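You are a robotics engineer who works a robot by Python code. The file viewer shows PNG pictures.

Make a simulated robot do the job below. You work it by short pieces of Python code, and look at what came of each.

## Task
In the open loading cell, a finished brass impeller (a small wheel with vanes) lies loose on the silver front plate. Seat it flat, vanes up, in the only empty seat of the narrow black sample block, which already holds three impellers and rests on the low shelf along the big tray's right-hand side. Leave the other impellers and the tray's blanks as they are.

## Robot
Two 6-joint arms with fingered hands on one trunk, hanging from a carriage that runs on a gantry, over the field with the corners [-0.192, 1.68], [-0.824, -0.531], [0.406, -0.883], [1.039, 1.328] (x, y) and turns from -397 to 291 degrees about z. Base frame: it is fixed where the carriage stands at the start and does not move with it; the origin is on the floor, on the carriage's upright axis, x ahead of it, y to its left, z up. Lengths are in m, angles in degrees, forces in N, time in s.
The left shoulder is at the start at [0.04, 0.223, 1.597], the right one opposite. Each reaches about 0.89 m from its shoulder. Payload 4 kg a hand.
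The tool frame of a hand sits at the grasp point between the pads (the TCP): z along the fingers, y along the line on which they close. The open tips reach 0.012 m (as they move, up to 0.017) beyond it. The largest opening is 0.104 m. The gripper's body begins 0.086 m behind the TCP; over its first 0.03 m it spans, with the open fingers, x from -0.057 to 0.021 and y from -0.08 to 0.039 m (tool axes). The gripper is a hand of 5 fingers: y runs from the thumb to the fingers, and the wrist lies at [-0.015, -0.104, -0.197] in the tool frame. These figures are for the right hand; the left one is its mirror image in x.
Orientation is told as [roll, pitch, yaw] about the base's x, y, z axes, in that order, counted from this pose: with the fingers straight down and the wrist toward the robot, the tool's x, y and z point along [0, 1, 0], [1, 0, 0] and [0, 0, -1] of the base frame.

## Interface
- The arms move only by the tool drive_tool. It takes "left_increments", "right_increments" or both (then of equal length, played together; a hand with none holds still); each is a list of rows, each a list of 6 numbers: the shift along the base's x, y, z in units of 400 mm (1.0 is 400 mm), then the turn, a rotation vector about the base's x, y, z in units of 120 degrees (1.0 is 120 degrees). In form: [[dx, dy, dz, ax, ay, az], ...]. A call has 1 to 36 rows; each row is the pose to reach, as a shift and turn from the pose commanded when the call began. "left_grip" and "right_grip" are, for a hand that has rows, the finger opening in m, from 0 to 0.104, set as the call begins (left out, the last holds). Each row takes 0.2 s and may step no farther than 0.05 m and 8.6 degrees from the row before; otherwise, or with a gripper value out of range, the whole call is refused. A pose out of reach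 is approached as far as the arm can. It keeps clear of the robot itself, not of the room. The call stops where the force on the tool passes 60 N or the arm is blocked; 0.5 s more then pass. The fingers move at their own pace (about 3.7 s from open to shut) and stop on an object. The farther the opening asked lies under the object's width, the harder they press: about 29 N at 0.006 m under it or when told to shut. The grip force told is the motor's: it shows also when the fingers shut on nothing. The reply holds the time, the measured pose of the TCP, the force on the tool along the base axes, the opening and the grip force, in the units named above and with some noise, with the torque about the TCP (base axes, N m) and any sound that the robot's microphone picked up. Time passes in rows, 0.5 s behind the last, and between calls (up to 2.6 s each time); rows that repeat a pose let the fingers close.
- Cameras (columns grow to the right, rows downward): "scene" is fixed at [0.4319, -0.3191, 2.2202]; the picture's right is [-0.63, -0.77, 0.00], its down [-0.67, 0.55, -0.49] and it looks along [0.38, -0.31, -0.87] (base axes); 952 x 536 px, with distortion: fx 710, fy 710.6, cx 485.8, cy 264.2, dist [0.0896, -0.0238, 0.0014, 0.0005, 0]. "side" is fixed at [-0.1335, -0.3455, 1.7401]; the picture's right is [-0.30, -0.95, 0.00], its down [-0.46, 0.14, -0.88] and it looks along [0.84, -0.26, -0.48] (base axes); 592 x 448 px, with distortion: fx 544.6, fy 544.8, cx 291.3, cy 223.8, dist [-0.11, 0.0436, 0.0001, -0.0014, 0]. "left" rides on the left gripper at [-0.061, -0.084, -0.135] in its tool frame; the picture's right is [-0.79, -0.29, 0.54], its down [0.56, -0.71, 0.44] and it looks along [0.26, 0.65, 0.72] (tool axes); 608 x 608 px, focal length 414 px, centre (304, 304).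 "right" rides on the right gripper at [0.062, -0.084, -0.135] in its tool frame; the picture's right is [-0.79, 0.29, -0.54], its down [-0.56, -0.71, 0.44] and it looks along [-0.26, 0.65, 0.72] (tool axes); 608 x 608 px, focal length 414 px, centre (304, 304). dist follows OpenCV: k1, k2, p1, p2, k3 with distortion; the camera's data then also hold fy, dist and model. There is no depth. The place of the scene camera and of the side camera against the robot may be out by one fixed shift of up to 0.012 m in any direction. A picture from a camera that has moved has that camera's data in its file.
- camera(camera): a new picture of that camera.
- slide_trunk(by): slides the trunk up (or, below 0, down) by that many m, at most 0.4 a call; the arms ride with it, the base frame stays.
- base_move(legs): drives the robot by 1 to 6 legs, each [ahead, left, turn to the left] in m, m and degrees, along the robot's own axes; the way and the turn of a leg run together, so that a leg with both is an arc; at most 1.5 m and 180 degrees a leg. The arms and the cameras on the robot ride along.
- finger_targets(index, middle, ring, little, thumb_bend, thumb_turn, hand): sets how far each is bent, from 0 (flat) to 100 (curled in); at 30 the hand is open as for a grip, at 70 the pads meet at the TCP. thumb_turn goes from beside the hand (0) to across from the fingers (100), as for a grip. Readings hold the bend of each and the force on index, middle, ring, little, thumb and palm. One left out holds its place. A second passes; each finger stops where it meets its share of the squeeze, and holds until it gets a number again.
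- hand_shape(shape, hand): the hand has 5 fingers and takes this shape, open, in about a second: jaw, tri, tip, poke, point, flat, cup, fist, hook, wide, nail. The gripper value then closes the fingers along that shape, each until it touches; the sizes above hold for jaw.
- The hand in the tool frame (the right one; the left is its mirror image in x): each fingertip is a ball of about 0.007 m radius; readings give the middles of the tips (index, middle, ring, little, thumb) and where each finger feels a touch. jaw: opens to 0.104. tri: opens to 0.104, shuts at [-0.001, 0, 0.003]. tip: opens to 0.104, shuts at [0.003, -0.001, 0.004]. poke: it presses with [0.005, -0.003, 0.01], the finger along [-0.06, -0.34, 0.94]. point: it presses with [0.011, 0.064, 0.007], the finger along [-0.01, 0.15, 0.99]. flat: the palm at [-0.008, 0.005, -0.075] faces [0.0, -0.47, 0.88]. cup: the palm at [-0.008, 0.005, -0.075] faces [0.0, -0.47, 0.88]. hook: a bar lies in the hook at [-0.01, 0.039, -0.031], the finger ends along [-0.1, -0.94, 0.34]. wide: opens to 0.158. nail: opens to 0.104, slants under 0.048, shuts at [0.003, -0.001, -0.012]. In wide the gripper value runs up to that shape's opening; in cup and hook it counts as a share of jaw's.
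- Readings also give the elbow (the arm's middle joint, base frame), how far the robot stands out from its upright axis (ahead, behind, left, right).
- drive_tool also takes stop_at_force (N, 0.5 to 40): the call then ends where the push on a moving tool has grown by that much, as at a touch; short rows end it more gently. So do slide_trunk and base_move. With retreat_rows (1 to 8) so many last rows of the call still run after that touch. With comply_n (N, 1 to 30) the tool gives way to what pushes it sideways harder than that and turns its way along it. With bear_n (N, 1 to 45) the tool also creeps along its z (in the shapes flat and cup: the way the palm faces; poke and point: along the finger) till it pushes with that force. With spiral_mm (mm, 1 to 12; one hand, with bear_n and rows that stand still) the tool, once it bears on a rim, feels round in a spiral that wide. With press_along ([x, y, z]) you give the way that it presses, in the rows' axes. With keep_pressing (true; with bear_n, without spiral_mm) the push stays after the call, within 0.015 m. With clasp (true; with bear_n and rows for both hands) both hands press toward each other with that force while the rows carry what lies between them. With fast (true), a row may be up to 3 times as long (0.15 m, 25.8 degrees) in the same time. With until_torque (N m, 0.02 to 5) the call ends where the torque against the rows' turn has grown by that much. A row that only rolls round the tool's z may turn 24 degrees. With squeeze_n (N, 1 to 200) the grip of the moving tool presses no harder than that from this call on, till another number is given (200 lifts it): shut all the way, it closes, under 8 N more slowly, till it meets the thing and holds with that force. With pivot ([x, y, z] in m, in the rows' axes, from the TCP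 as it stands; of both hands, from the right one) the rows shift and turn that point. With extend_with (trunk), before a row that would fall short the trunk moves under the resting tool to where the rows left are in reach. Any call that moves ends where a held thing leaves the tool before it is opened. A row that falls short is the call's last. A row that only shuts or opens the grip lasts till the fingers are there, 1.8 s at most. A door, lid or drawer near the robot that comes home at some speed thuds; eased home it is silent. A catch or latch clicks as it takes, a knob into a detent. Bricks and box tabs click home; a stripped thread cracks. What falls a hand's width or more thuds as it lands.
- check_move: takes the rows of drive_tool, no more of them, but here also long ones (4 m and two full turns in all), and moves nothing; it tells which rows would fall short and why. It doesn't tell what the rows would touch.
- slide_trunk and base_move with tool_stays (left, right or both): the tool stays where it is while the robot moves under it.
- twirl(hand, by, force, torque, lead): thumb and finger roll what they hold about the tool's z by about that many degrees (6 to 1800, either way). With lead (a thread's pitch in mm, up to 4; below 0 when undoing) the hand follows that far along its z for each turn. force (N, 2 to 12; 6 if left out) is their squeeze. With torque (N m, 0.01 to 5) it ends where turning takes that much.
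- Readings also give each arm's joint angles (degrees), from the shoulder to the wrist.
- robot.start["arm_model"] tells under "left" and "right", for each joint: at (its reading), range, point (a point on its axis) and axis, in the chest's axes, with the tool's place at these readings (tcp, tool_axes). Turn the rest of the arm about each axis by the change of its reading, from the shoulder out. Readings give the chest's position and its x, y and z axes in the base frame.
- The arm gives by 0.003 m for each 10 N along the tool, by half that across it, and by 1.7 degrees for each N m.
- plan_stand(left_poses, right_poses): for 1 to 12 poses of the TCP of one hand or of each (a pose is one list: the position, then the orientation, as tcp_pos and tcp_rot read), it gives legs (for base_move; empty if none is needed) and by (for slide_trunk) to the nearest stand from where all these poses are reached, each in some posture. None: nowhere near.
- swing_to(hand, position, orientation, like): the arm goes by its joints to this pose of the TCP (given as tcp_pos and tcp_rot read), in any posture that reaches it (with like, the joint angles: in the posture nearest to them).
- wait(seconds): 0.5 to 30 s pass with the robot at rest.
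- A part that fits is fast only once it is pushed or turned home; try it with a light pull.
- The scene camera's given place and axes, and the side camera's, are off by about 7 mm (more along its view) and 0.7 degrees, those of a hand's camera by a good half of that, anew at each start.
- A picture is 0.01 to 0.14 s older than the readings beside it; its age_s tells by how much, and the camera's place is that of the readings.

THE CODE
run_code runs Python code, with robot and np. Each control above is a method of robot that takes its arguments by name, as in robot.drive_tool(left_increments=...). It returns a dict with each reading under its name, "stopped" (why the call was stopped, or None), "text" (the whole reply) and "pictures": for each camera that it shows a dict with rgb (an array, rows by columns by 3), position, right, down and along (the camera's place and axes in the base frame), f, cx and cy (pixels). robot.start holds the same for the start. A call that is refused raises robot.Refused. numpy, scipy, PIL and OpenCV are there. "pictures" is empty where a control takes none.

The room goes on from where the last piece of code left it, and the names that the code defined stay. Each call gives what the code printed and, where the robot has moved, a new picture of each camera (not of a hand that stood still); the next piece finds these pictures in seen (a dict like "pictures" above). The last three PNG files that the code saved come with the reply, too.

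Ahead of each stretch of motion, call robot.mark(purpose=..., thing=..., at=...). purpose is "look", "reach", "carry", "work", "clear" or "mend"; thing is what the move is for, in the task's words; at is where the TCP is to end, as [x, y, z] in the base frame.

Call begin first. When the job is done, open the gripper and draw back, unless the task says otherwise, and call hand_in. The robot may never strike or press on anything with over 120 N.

Request:
begin()

```text
The code runs in /workdir/runs/start0.
clock: 0.0
left_tcp_pos: [0.592, 0.4239, 1.1028]
left_tcp_rot: [0.0, 0.0, 0.0]
left_contact_force: [-0.6, 0.2, 0.3]
left_wrist_torque: [-0.02, -0.01, 0.01]
left_width: 0.1038
left_grasp_force: 0.0
left_shape: jaw
left_bend: [30.0, 30.0, 30.0, 30.0, 30.0, 98.0]
left_finger forces: [0.0, 0.1, 0.0, 0.1, 0.0, 0.1]
left_fingertips: [[-0.0112, 0.0579, 0.0039], [0.0095, 0.0594, 0.0036], [0.0306, 0.0586, -0.0002], [0.0549, 0.0557, -0.0178], [0.0003, -0.0591, 0.0012]]
left_joint angles: [21.3, 19.4, 0.0, 72.9, 22.1, -58.2, -6.6]
left_elbow: [0.187, 0.338, 1.3072]
right_tcp_pos: [0.3374, -0.3691, 1.206]
right_tcp_rot: [0.1, 0.0, 0.1]
right_contact_force: [0.1, 0.2, -0.6]
right_wrist_torque: [0.0, 0.02, 0.03]
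right_width: 0.1038
right_grasp_force: 0.0
right_shape: jaw
right_bend: [30.0, 30.0, 30.0, 30.0, 30.0, 98.0]
right_finger forces: [0.0, 0.0, 0.0, 0.1, 0.0, 0.1]
right_fingertips: [[0.0113, 0.058, 0.0026], [-0.0096, 0.0593, 0.004], [-0.0314, 0.0591, 0.0004], [-0.0543, 0.0542, -0.0183], [-0.0004, -0.0589, 0.0017]]
right_joint angles: [-45.2, 67.7, 0.0, 136.2, 9.6, -49.5, 61.2]
right_elbow: [-0.0308, -0.5416, 1.4834]
trunk travel left (down, up): [-0.77, 0.03]
robot x, y, heading: [-0.0024, -0.0006, 0.3]
stands out: [0.668, 0.11, 0.487, 0.622]
chest position: [-0.0006, -0.0001, 1.5969]
chest axes: [[1.0, 0.0, 0.0], [0.0, 1.0, 0.0], [0.0, 0.0, 1.0]]
at 0 s; pictures: scene, right, left, side
```

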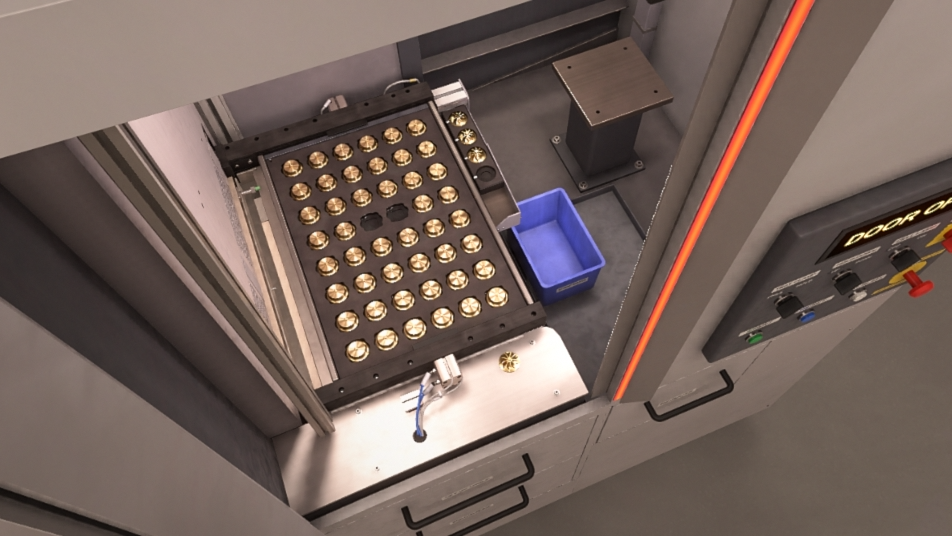

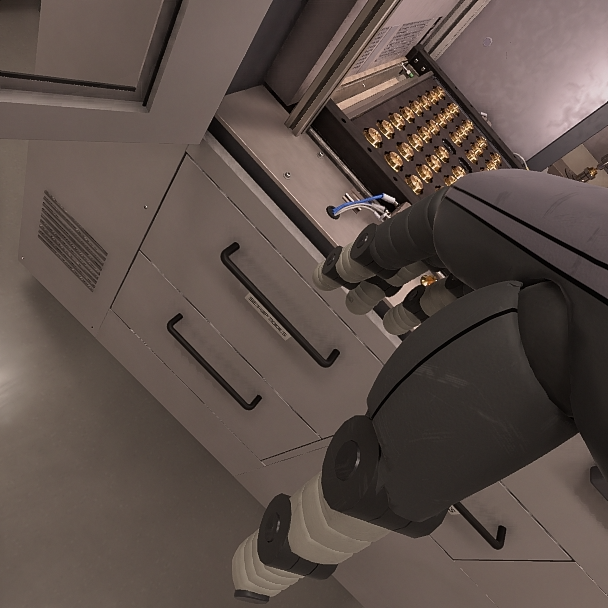

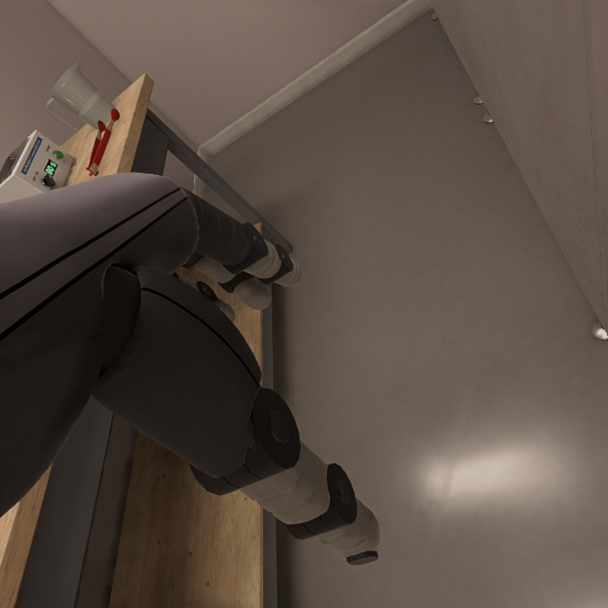

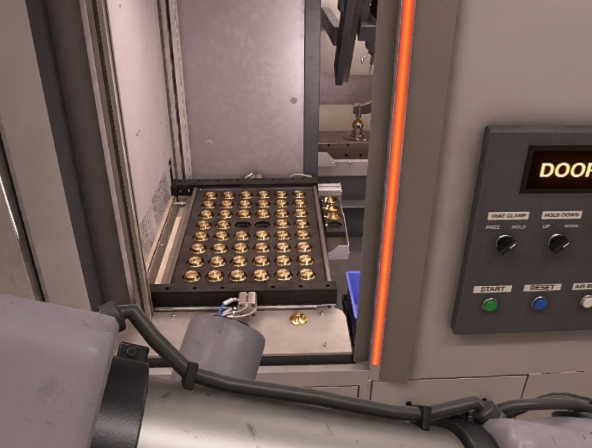

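```python
import cv2, json
from PIL import Image
S=robot.start
print(S.keys())
for k,p in S['pictures'].items():
    print(k,{a:(b if a!='rgb' else b.shape) for a,b in p.items()})
print(json.dumps(S['arm_model'],default=lambda o:np.array(o).tolist()))
def crop(p,x0,y0,x1,y1,s,name):
    im=p['rgb'] if isinstance(p,dict) else p
    c=cv2.resize(im[y0:y1,x0:x1],None,fx=s,fy=s,interpolation=cv2.INTER_CUBIC)
    Image.fromarray(c).save(name)
P=S['pictures']
crop(P['scene'],420,70,560,240,6,'a.png')
crop(P['scene'],420,310,600,440,6,'b.png')
crop(P['side'],260,160,380,350,6,'c.png')
```

```text
dict_keys(['stopped', 'text', 'clock', 'left_tcp_pos', 'left_tcp_rot', 'left_contact_force', 'left_wrist_torque', 'left_width', 'left_grasp_force', 'left_shape', 'left_bend', 'left_finger forces', 'left_fingertips', 'left_joint angles', 'left_elbow', 'right_tcp_pos', 'right_tcp_rot', 'right_contact_force', 'right_wrist_torque', 'right_width', 'right_grasp_force', 'right_shape', 'right_bend', 'right_finger forces', 'right_fingertips', 'right_joint angles', 'right_elbow', 'trunk travel left (down, up)', 'robot x, y, heading', 'stands out', 'chest position', 'chest axes', 'pictures', 'arm_model'])
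scene {'position': array([ 0.4319, -0.3191,  2.2202]), 'right': array([-0.6332, -0.774 ,  0.    ]), 'down': array([-0.6748,  0.5521, -0.4896]), 'along': array([ 0.379 , -0.3101, -0.8719]), 'f': 710.0, 'cx': 485.8, 'cy': 264.2, 'fy': 710.6, 'dist': array([ 0.0896, -0.0238,  0.0014,  0.0005,  0.    ]), 'model': 'radial', 'age_s': 0.062, 'rgb': (536, 952, 3)}
right {'position': array([ 0.2543, -0.3089,  1.3415]), 'right': array([ 0.2895, -0.7887,  0.5423]), 'down': array([-0.7054, -0.5588, -0.4362]), 'along': array([ 0.6471, -0.2562, -0.7181]), 'f': 414.3, 'cx': 304.0, 'cy': 304.0, 'age_s': 0.015, 'rgb': (608, 608, 3)}
left {'position': array([0.5079, 0.3643, 1.2381]), 'right': array([-0.2889, -0.7885, -0.5429]), 'down': array([-0.7058,  0.5586, -0.4357]), 'along': array([ 0.6468,  0.2573, -0.7179]), 'f': 414.3, 'cx': 304.0, 'cy': 304.0, 'age_s': 0.013, 'rgb': (608, 608, 3)}
side {'position': array([-0.1335, -0.3455,  1.7401]), 'right': array([-0.3016, -0.9534,  0.    ]), 'down': array([-0.4576,  0.1448, -0.8773]), 'along': array([ 0.8364, -0.2646, -0.48  ]), 'f': 544.6, 'cx': 291.3, 'cy': 223.8, 'fy': 544.8, 'dist': array([-1.10e-01,  4.36e-02,  1.00e-04, -1.40e-03,  0.00e+00]), 'model': 'radial', 'age_s': 0.05, 'rgb': (448, 592, 3)}
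{"left": {"at": [21.26, 19.41, 0.0, 72.88, 22.11, -58.23, -6.63], "range": [[-66.0, 170.0], [-23.0, 147.0], [0.0, 0.0], [2.0, 144.0], [-164.0, 164.0], [-115.0, 115.0], [-172.0, 172.0]], "point": [[0.04, 0.1524, 0.0], [0.04, 0.223, 0.0], [0.0753, 0.2573, -0.0907], [0.1859, 0.3374, -0.2915], [0.2855, 0.3566, -0.3115], [0.4879, 0.4394, -0.2974], [0.521, 0.4393, -0.3413]], "axis": [[0.0, -1.0, 0.0], [0.932, 0.0, 0.3626], [0.0, 0.0, 0.0], [0.1205, -0.9432, -0.3097], [-0.9913, -0.0978, -0.0877], [0.0919, -0.9933, 0.0694], [-0.6018, 0.0001, 0.7986]], "slides": [false, false, false, false, false, false, false], "tcp": [0.5924, 0.4243, -0.4946], "tool_axes": [[0.0003, 1.0, 0.0001], [1.0, -0.0003, 0.0], [0.0, 0.0001, -1.0]]}, "right": {"at": [-45.16, 67.67, 0.0, 136.16, 9.59, -49.48, 61.21], "range": [[-66.0, 170.0], [-23.0, 147.0], [0.0, 0.0], [2.0, 144.0], [-164.0, 164.0], [-115.0, 115.0], [-172.0, 172.0]], "point": [[0.04, -0.1523, 0.0], [0.04, -0.223, 0.0], [0.0122, -0.3185, -0.0276], [-0.0314, -0.5413, -0.1137], [0.0458, -0.4948, -0.1642], [0.2331, -0.3848, -0.1938], [0.2662, -0.3847, -0.2377]], "axis": [[0.0, -1.0, 0.0], [-0.7051, 0.0, 0.7091], [0.0, 0.0, 0.0], [0.6559, -0.38, 0.6522], [0.6828, 0.6671, -0.2979], [0.7004, -0.4815, 0.5269], [0.6018, 0.0013, -0.7987]], "slides": [false, false, false, false, false, false, false], "tcp": [0.3375, -0.3695, -0.3911], "tool_axes": [[-0.0009, 1.0, 0.0009], [1.0, 0.0009, -0.0001], [-0.0001, 0.0009, -1.0]]}}
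at 0 s; pictures: a.png, b.png, c.png
```

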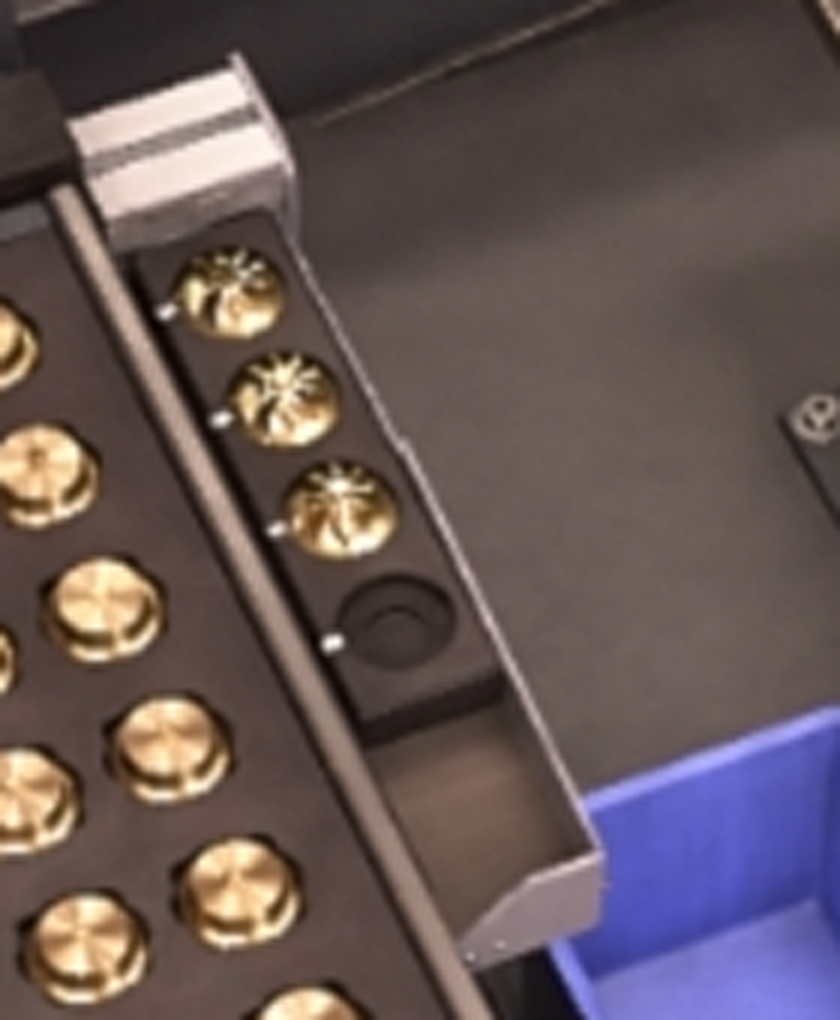

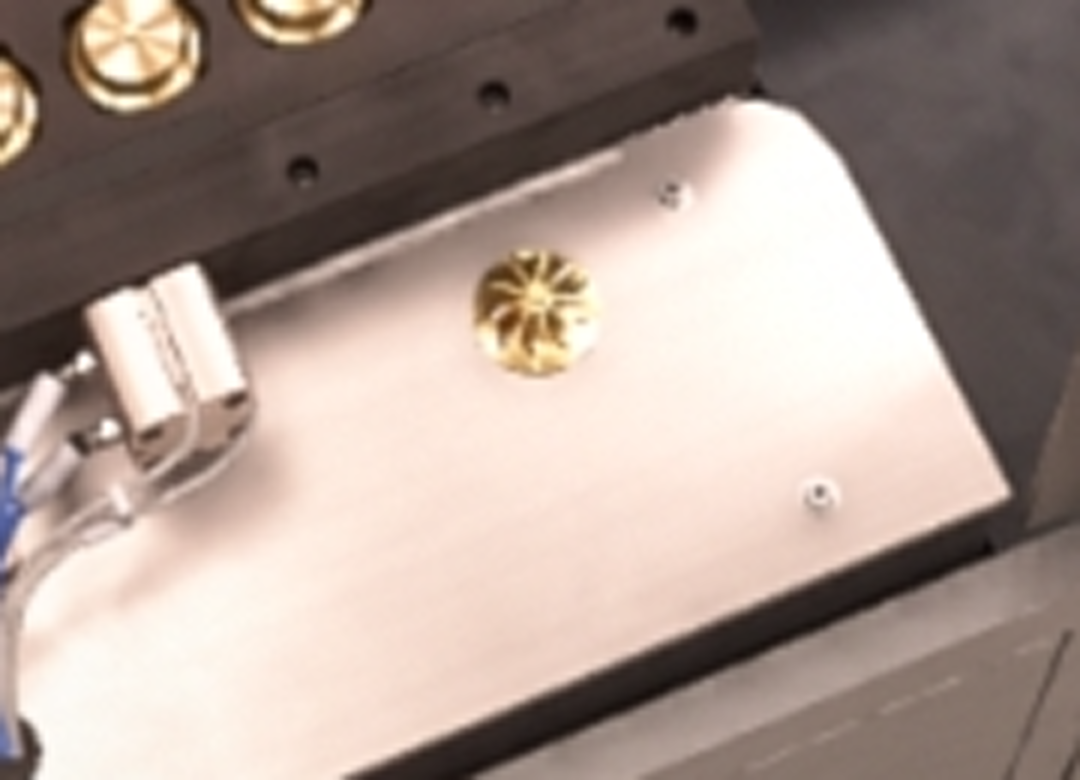

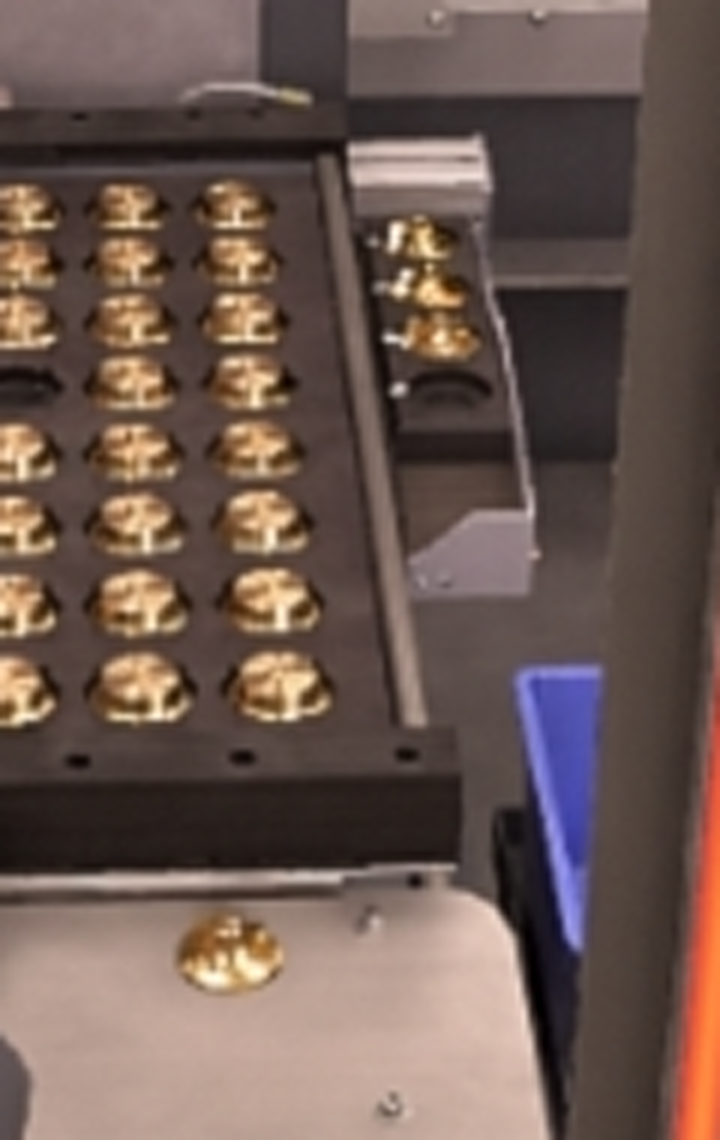

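```python
np.set_printoptions(precision=4,suppress=True,linewidth=150)
def Kd(p):
    K=np.array([[p['f'],0,p['cx']],[0,p.get('fy',p['f']),p['cy']],[0,0,1.]])
    return K,np.array(p.get('dist',np.zeros(5)),float)
def Rm(p): return np.array([p['right'],p['down'],p['along']],float)
def ray(p,uv):
    K,d=Kd(p)
    n=cv2.undistortPoints(np.array([[uv]],float),K,d)[0,0]
    v=Rm(p).T@np.array([n[0],n[1],1.]); return np.array(p['position'],float),v/np.linalg.norm(v)
def proj(p,X):
    K,d=Kd(p); X=np.atleast_2d(np.array(X,float))
    c=(X-p['position'])@Rm(p).T
    return cv2.projectPoints(c,np.zeros(3),np.zeros(3),K,d)[0][:,0]
def tri(*obs):
    A=np.zeros((3,3));b=np.zeros(3);rs=[]
    for p,uv in obs:
        o,v=ray(p,uv);M=np.eye(3)-np.outer(v,v);A+=M;b+=M@o;rs.append((o,M))
    X=np.linalg.solve(A,b)
    return X,[round(float(np.linalg.norm(M@(X-o))),4) for o,M in rs]
def onz(p,uv,z):
    o,v=ray(p,uv);return o+v*(z-o[2])/v[2]
def un(x0,y0,s): return lambda u,v:(x0+(u+.5)/s-.5,y0+(v+.5)/s-.5)
a=un(420,70,6);b=un(420,310,6);c=un(260,160,6)
sc,sd=P['scene'],P['side']
pts={'imp':(b(538,315),c(231,958)),'screw1':(b(673,195),c(370,918)),'screw2':(b(820,494),c(390,1106)),
'hole1':(b(682,20),c(406,754)),'hole2':(b(494,95),c(242,757)),'hole3':(b(303,171),c(77,761)),
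'seat':(a(396,621),c(449,390)),'dot4':(a(332,642),c(398,389)),'dot3':(a(276,529),c(390,338)),'dot2':(a(220,419),c(381,289)),'dot1':(a(166,312),c(373,242)),
'imp3':(a(341,513),c(441,340)),'shelfcorner':(a(598,853),c(530,511)),'shelfc2':(a(530,878),c(471,512)),'lipback':(a(236,54),c(478,136)),
}
for k,(u,v) in pts.items(): print(k,*tri((sc,u),(sd,v)))
crop(sc,0,0,952,536,2,'a.png')
crop(sd,0,0,592,448,3,'b.png')
crop(P['right'],280,0,608,340,4,'c.png')
```

```text
imp [ 0.7871 -0.6595  0.9647] [0.0066, 0.0066]
screw1 [ 0.79   -0.7169  0.9682] [0.0074, 0.0074]
screw2 [ 0.6882 -0.6871  0.9672] [0.0075, 0.0075]
hole1 [ 0.8172 -0.7402  1.0213] [0.0076, 0.0076]
hole2 [ 0.8345 -0.6794  1.0209] [0.007, 0.007]
hole3 [ 0.8522 -0.6188  1.0199] [0.0067, 0.0067]
seat [ 1.1424 -0.8894  0.9857] [0.0096, 0.0096]
dot4 [ 1.1491 -0.8656  0.9866] [0.0095, 0.0095]
dot3 [ 1.2017 -0.8816  0.9855] [0.0098, 0.0098]
dot2 [ 1.2544 -0.8969  0.985 ] [0.0102, 0.0102]
dot1 [ 1.3066 -0.9122  0.9851] [0.0104, 0.0104]
imp3 [ 1.1927 -0.9049  0.9851] [0.0095, 0.0095]
shelfcorner [ 1.02   -0.8797  0.9892] [0.0091, 0.0091]
shelfc2 [ 1.0268 -0.8543  0.9895] [0.0096, 0.0096]
lipback [ 1.3745 -0.9989  1.0057] [0.0112, 0.0112]
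at 0 s; pictures: a.png, b.png, c.png
```

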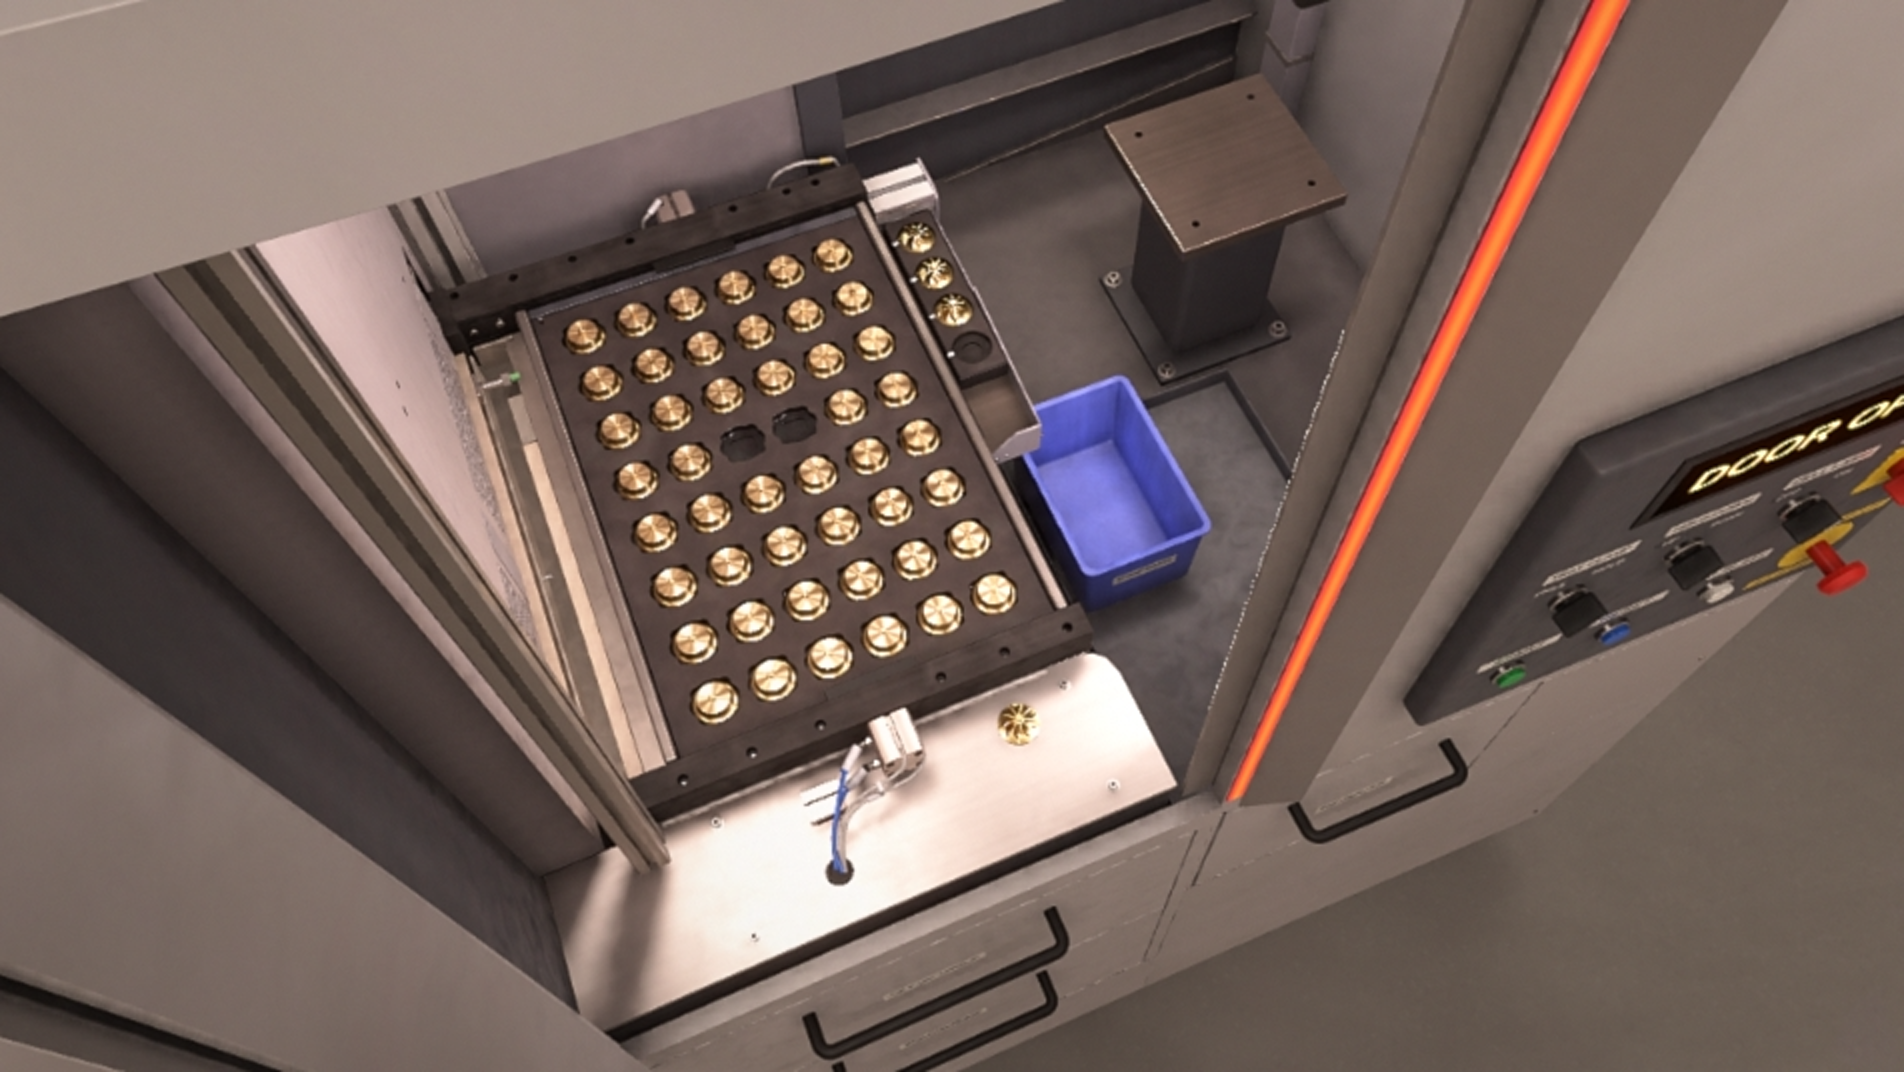

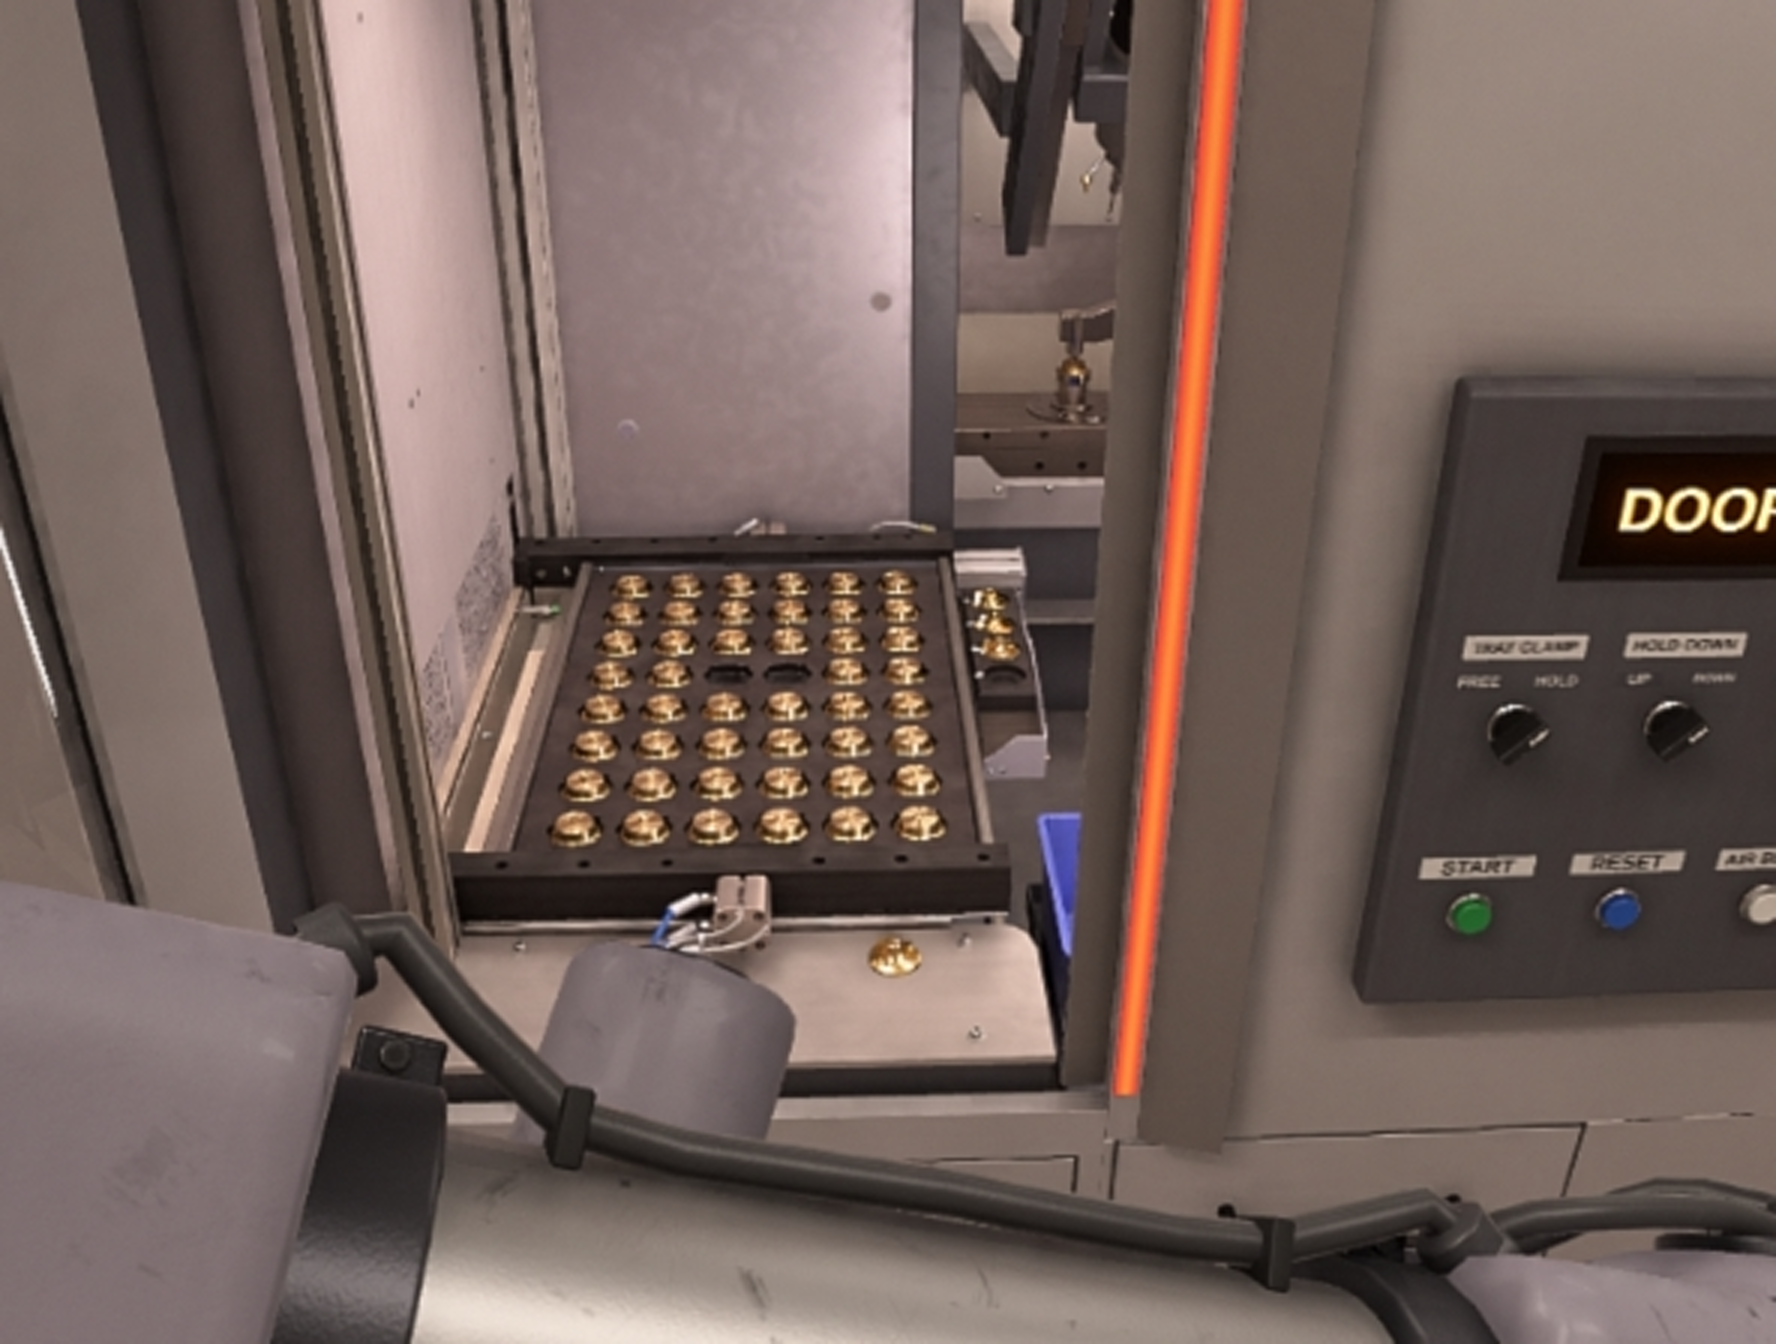

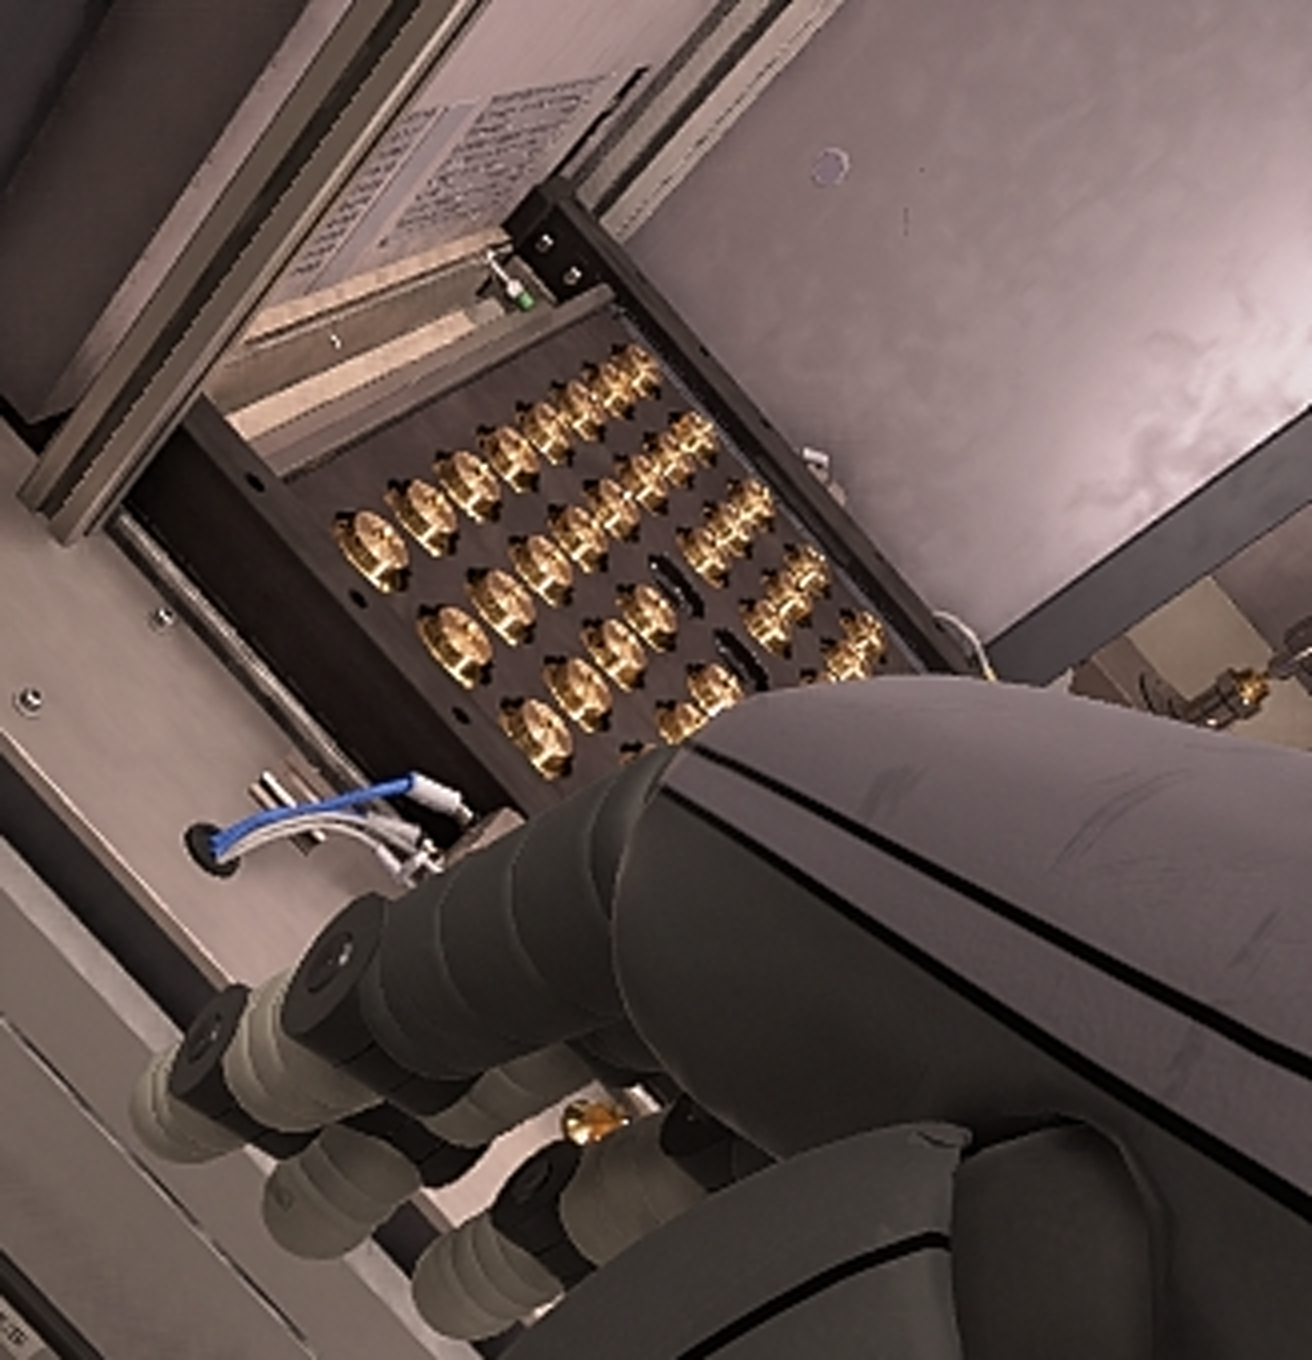

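```python
from scipy.optimize import least_squares
from scipy.spatial.transform import Rotation as Ro
th=np.radians(-15.97); C=np.array([[np.cos(th),np.sin(th),0],[-np.sin(th),np.cos(th),0],[0,0,1]]) # base->cell
s2=un(0,0,2); d3=un(0,0,3); r4=un(280,0,4)
views={'sc':sc,'sd':sd,'r0':P['right']}
OBS={}
for k,(u,v) in pts.items():
    if k not in('imp','imp3'): OBS[k]={'sc':u,'sd':v}
OBS.update({
'screw3':{'sc':s2(716,822),'sd':d3(519,946),'r0':r4(163,617)},
'screw4':{'sc':s2(754,937),'r0':r4(29,699)},
'hole6':{'sc':s2(683,779),'sd':d3(501,864),'r0':r4(256,483)},
'hole5':{'sc':s2(752,752),'sd':d3(584,863),'r0':r4(358,598)},
'hole4':{'sc':s2(821,725),'sd':d3(667,862),'r0':r4(461,715)},
'grom':{'sc':s2(839,872),'r0':r4(212,850)},
'green':{'sc':s2(514,378),'sd':d3(553,609),'r0':r4(524,302)},
'bs1':{'sc':s2(475,331),'sd':d3(541,573),'r0':r4(545,242)},
'bs2':{'sc':s2(499,322),'sd':d3(567,572),'r0':r4(573,275)},
'circ':{'sd':d3(628,429),'r0':r4(830,166)},
'start':{'sc':s2(1510,676),'sd':d3(1469,915)},
'reset':{'sc':s2(1615,633),'sd':d3(1619,911)},
})
def adj(p,x):
    q=dict(p);R=Rm(p); R2=Ro.from_rotvec(x[3:]).as_matrix()@R
    q['position']=np.array(p['position'])+R.T@x[:3]; q['right'],q['down'],q['along']=R2; return q
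LEVEL=[['hole1','hole2','hole3','hole4','hole5','hole6'],['screw1','screw2','screw3','screw4'],['dot1','dot2','dot3','dot4']]
def BA(verbose=True):
    names=[k for k in OBS if len(OBS[k])>1]
    X0=np.array([tri(*[(views[v],uv) for v,uv in OBS[k].items()])[0] for k in names])
    def cams(x): return {v:adj(p,x[0:6] if v=='sc' else x[6:12] if v=='sd' else x[12:18]) for v,p in views.items()}
    def res(x):
        cs=cams(x);X=dict(zip(names,x[18:].reshape(-1,3)));r=[]
        for v in cs:
            ks=[k for k in names if v in OBS[k]]
            if ks: r+=list(((proj(cs[v],[X[k] for k in ks])-np.array([OBS[k][v] for k in ks]))/(0.4 if v in('sc','sd') else 0.6)).ravel())
        r+=list(x[:18]/np.array([.009,.009,.012,.01,.01,.01]*2+[.003,.003,.005,.006,.006,.006]))
        for L in LEVEL:
            z=np.array([X[k][2] for k in L]); r+=list((z-z.mean())/.0005)
        return np.array(r)
    s=least_squares(res,np.r_[np.zeros(18),X0.ravel()],loss='soft_l1',x_scale=0.01)
    cs=cams(s.x);X=dict(zip(names,s.x[18:].reshape(-1,3)))
    if verbose:
        print(s.cost,s.x[:18].reshape(3,6))
        for k in names: print(k,X[k],C@X[k],{v:np.round(proj(cs[v],X[k])[0]-uv,1).tolist() for v,uv in OBS[k].items()})
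    return cs,X
cs,X=BA()
for k,(u,v) in {'imp':pts['imp'],'imp3':pts['imp3'],'ledbot':(s2(1235,798),d3(1126,1094)),'platecorner':(s2(1177,784),d3(1057,1058)),'postinner':(s2(1185,797),d3(1064,1086)),'postR':(s2(1310,803),d3(1222,1150)),'panelBL':(s2(1422,724),d3(1364,1002)),'panelTL':(s2(1590,450),d3(1462,385)),'leftpost':(s2(668,862),d3(455,955)),'cyl':(s2(905,709),d3(766,877)),'railR0':(s2(1060,606),d3(986,842)),'railR1':(s2(861,204),d3(944,559))}.items():
    x,e=tri((cs['sc'],u),(cs['sd'],v));print(k,x,C@x,e)
```

```text
6.79430956664957 [[-0.0009  0.0016  0.0037  0.0023  0.0178  0.0064]
 [-0.0043 -0.004  -0.0087 -0.0006  0.0043  0.0025]
 [ 0.0003  0.0004  0.0011  0.0025 -0.0029 -0.0028]]
screw1 [ 0.8041 -0.7055  0.961 ] [ 0.9671 -0.457   0.961 ] {'sc': [-0.0, -0.2], 'sd': [-0.0, 0.4]}
screw2 [ 0.701  -0.6764  0.9609] [ 0.8601 -0.4574  0.9609] {'sc': [-0.2, 0.1], 'sd': [0.2, -0.1]}
hole1 [ 0.8295 -0.7277  1.018 ] [ 0.9978 -0.4714  1.018 ] {'sc': [0.1, 0.0], 'sd': [-0.1, -0.1]}
hole2 [ 0.8464 -0.6664  1.0181] [ 0.997  -0.4078  1.0181] {'sc': [0.1, -0.0], 'sd': [-0.1, -0.0]}
hole3 [ 0.8631 -0.6051  1.018 ] [ 0.9963 -0.3443  1.018 ] {'sc': [0.0, 0.1], 'sd': [-0.0, -0.1]}
seat [ 1.1567 -0.8739  0.9831] [ 1.3525 -0.5219  0.9831] {'sc': [0.1, -0.0], 'sd': [-0.1, 0.0]}
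dot4 [ 1.1638 -0.8503  0.9835] [ 1.3528 -0.4973  0.9835] {'sc': [-0.0, -0.1], 'sd': [-0.0, 0.1]}
dot3 [ 1.2158 -0.8654  0.9835] [ 1.407  -0.4975  0.9835] {'sc': [0.0, -0.0], 'sd': [-0.0, -0.0]}
dot2 [ 1.2685 -0.8801  0.9834] [ 1.4616 -0.4971  0.9834] {'sc': [0.0, 0.0], 'sd': [0.0, -0.1]}
dot1 [ 1.3212 -0.895   0.9835] [ 1.5164 -0.4969  0.9835] {'sc': [-0.0, 0.0], 'sd': [0.0, -0.0]}
shelfcorner [ 1.0342 -0.8657  0.9858] [ 1.2325 -0.5477  0.9858] {'sc': [0.1, -0.0], 'sd': [-0.1, 0.0]}
shelfc2 [ 1.0408 -0.8402  0.9864] [ 1.2318 -0.5215  0.9864] {'sc': [-0.1, 0.1], 'sd': [0.2, -0.0]}
lipback [ 1.3899 -0.9816  1.0039] [ 1.6063 -0.5613  1.0039] {'sc': [-0.0, 0.0], 'sd': [0.1, -0.0]}
screw3 [ 0.8993 -0.3735  0.9608] [ 0.9674 -0.1117  0.9608] {'sc': [-0.0, 0.1], 'sd': [-0.1, -0.3], 'r0': [0.2, 0.3]}
screw4 [ 0.7933 -0.3435  0.9609] [ 0.8572 -0.112   0.9609] {'sc': [-0.1, 0.1], 'r0': [0.2, 0.1]}
hole6 [ 0.9288 -0.3699  1.0181] [ 0.9947 -0.1001  1.0181] {'sc': [0.0, -0.0], 'sd': [0.1, 0.1], 'r0': [-0.2, -0.2]}
hole5 [ 0.9115 -0.4309  1.0181] [ 0.9948 -0.1635  1.0181] {'sc': [0.1, -0.1], 'sd': [-0.2, 0.1], 'r0': [0.0, 0.1]}
hole4 [ 0.8937 -0.4929  1.0181] [ 0.9949 -0.228   1.0181] {'sc': [-0.1, -0.1], 'sd': [-0.0, 0.2], 'r0': [0.1, 0.0]}
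grom [ 0.7932 -0.4342  0.959 ] [ 0.882  -0.1992  0.959 ] {'sc': [0.2, -0.1], 'r0': [-0.3, -0.2]}
green [ 1.4239 -0.4726  0.9867] [ 1.499  -0.0626  0.9867] {'sc': [-0.0, -0.0], 'sd': [0.3, 0.2], 'r0': [-0.2, -0.6]}
bs1 [ 1.4921 -0.4691  0.9993] [ 1.5636 -0.0405  0.9993] {'sc': [-0.2, 0.1], 'sd': [0.1, -0.1], 'r0': [0.2, 0.3]}
bs2 [ 1.4879 -0.4955  0.9983] [ 1.5668 -0.067   0.9983] {'sc': [0.1, -0.1], 'sd': [-0.2, -0.0], 'r0': [-0.0, 0.1]}
circ [ 1.5634 -0.5844  1.1254] [ 1.6639 -0.1317  1.1254] {'sd': [-0.1, -0.0], 'r0': [0.0, 0.1]}
start [ 0.5352 -0.9453  1.1228] [ 0.7746 -0.7616  1.1228] {'sc': [-0.1, 0.1], 'sd': [0.1, -0.0]}
reset [ 0.5085 -1.0422  1.1219] [ 0.7756 -0.8621  1.1219] {'sc': [0.1, -0.0], 'sd': [-0.1, 0.0]}
imp [ 0.7999 -0.6472  0.9595] [ 0.9471 -0.4021  0.9595] [0.0004, 0.0004]
imp3 [ 1.2073 -0.8891  0.9826] [ 1.4053 -0.5226  0.9826] [0.0005, 0.0005]
ledbot [ 0.6254 -0.7611  0.9443] [ 0.8106 -0.5597  0.9443] [0.0005, 0.0005]
platecorner [ 0.6667 -0.7258  0.9522] [ 0.8406 -0.5143  0.9522] [0.0002, 0.0002]
postinner [ 0.6563 -0.7285  0.934 ] [ 0.8314 -0.5198  0.934 ] [0.0002, 0.0002]
postR [ 0.584  -0.8217  0.9114] [ 0.7875 -0.6293  0.9114] [0.0019, 0.0019]
panelBL [ 0.5589 -0.8963  1.0459] [ 0.7839 -0.7079  1.0459] [0.0008, 0.0008]
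panelTL [ 0.5739 -0.899   1.4656] [ 0.7991 -0.7064  1.4656] [0.0015, 0.0015]
leftpost [ 0.8941 -0.3229  0.966 ] [ 0.9484 -0.0644  0.966 ] [0.0021, 0.0021]
cyl [ 0.8607 -0.5625  1.0123] [ 0.9822 -0.304   1.0123] [0.0005, 0.0005]
railR0 [ 0.8507 -0.738   1.0152] [ 1.0209 -0.4754  1.0152] [0.0007, 0.0007]
railR1 [ 1.3695 -0.8864  1.0119] [ 1.5605 -0.4754  1.0119] [0.0, 0.0]
at 0 s; pictures: none, as the robot has not moved
```

```python
def onu(p,uv,u,ax=0):
    o,v=ray(p,uv);o=C@o;v=C@v;return o+v*(u-o[ax])/v[ax]
crop(P['right'],0,0,304,304,4,'a.png')
crop(sc,0,300,400,536,4,'b.png')
print('header',onu(cs['sc'],(0,158),.8),onu(cs['sc'],(530,0),.8))
for z in (.9,.92,.94):
    print(z,[C@onz(cs['r0'],uv,z) for uv in [(200,143),(0,138)]])
print('machine left',onu(cs['r0'],(20,258),.8),onu(cs['r0'],(28,145),.8))
print(robot.plan_stand(right_poses=[[0.80,-0.647,0.97,0,0,-70],[1.157,-0.874,0.995,0,0,-50]]))
print(robot.plan_stand(right_poses=[[0.80,-0.647,0.97,0,0,-70]]))
print(robot.plan_stand(right_poses=[[1.157,-0.874,0.995,0,0,-30]]))
print(robot.plan_stand(left_poses=[[0.80,-0.647,0.97,0,0,-70],[1.157,-0.874,0.995,0,0,-50]]))
```

```text
header [ 0.8    -0.049   1.9309] [ 0.8    -0.3334  1.9334]
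0.9 [array([0.8286, 0.0184, 0.9   ]), array([0.5844, 0.1091, 0.9   ])]
0.92 [array([0.806 , 0.0072, 0.92  ]), array([0.5729, 0.0939, 0.92  ])]
0.94 [array([ 0.7834, -0.0039,  0.94  ]), array([0.5613, 0.0786, 0.94  ])]
machine left [0.8    0.3117 0.1591] [0.8    0.3197 0.5855]
{'stopped': None, 'text': 'legs: [[0.5211, -0.4701, 0.0], [0.0, 0.0, 30.0]]\nby: -0.1', 'legs': [[0.5211, -0.4701, 0.0], [0.0, 0.0, 30.0]], 'by': -0.1, 'pictures': {}}
{'stopped': None, 'text': 'legs: [[0.225, -0.15, 0.0]]\nby: -0.3', 'legs': [[0.225, -0.15, 0.0]], 'by': -0.3, 'pictures': {}}
{'stopped': None, 'text': 'legs: [[0.5438, -0.391, 0.0]]\nby: -0.3', 'legs': [[0.5438, -0.391, 0.0]], 'by': -0.3, 'pictures': {}}
{'stopped': None, 'text': 'legs: [[0.5098, -0.5098, 0.0], [0.0, 0.0, -90.0]]\nby: -0.1', 'legs': [[0.5098, -0.5098, 0.0], [0.0, 0.0, -90.0]], 'by': -0.1, 'pictures': {}}
at 0 s; pictures: scene, side, a.png, b.png
```

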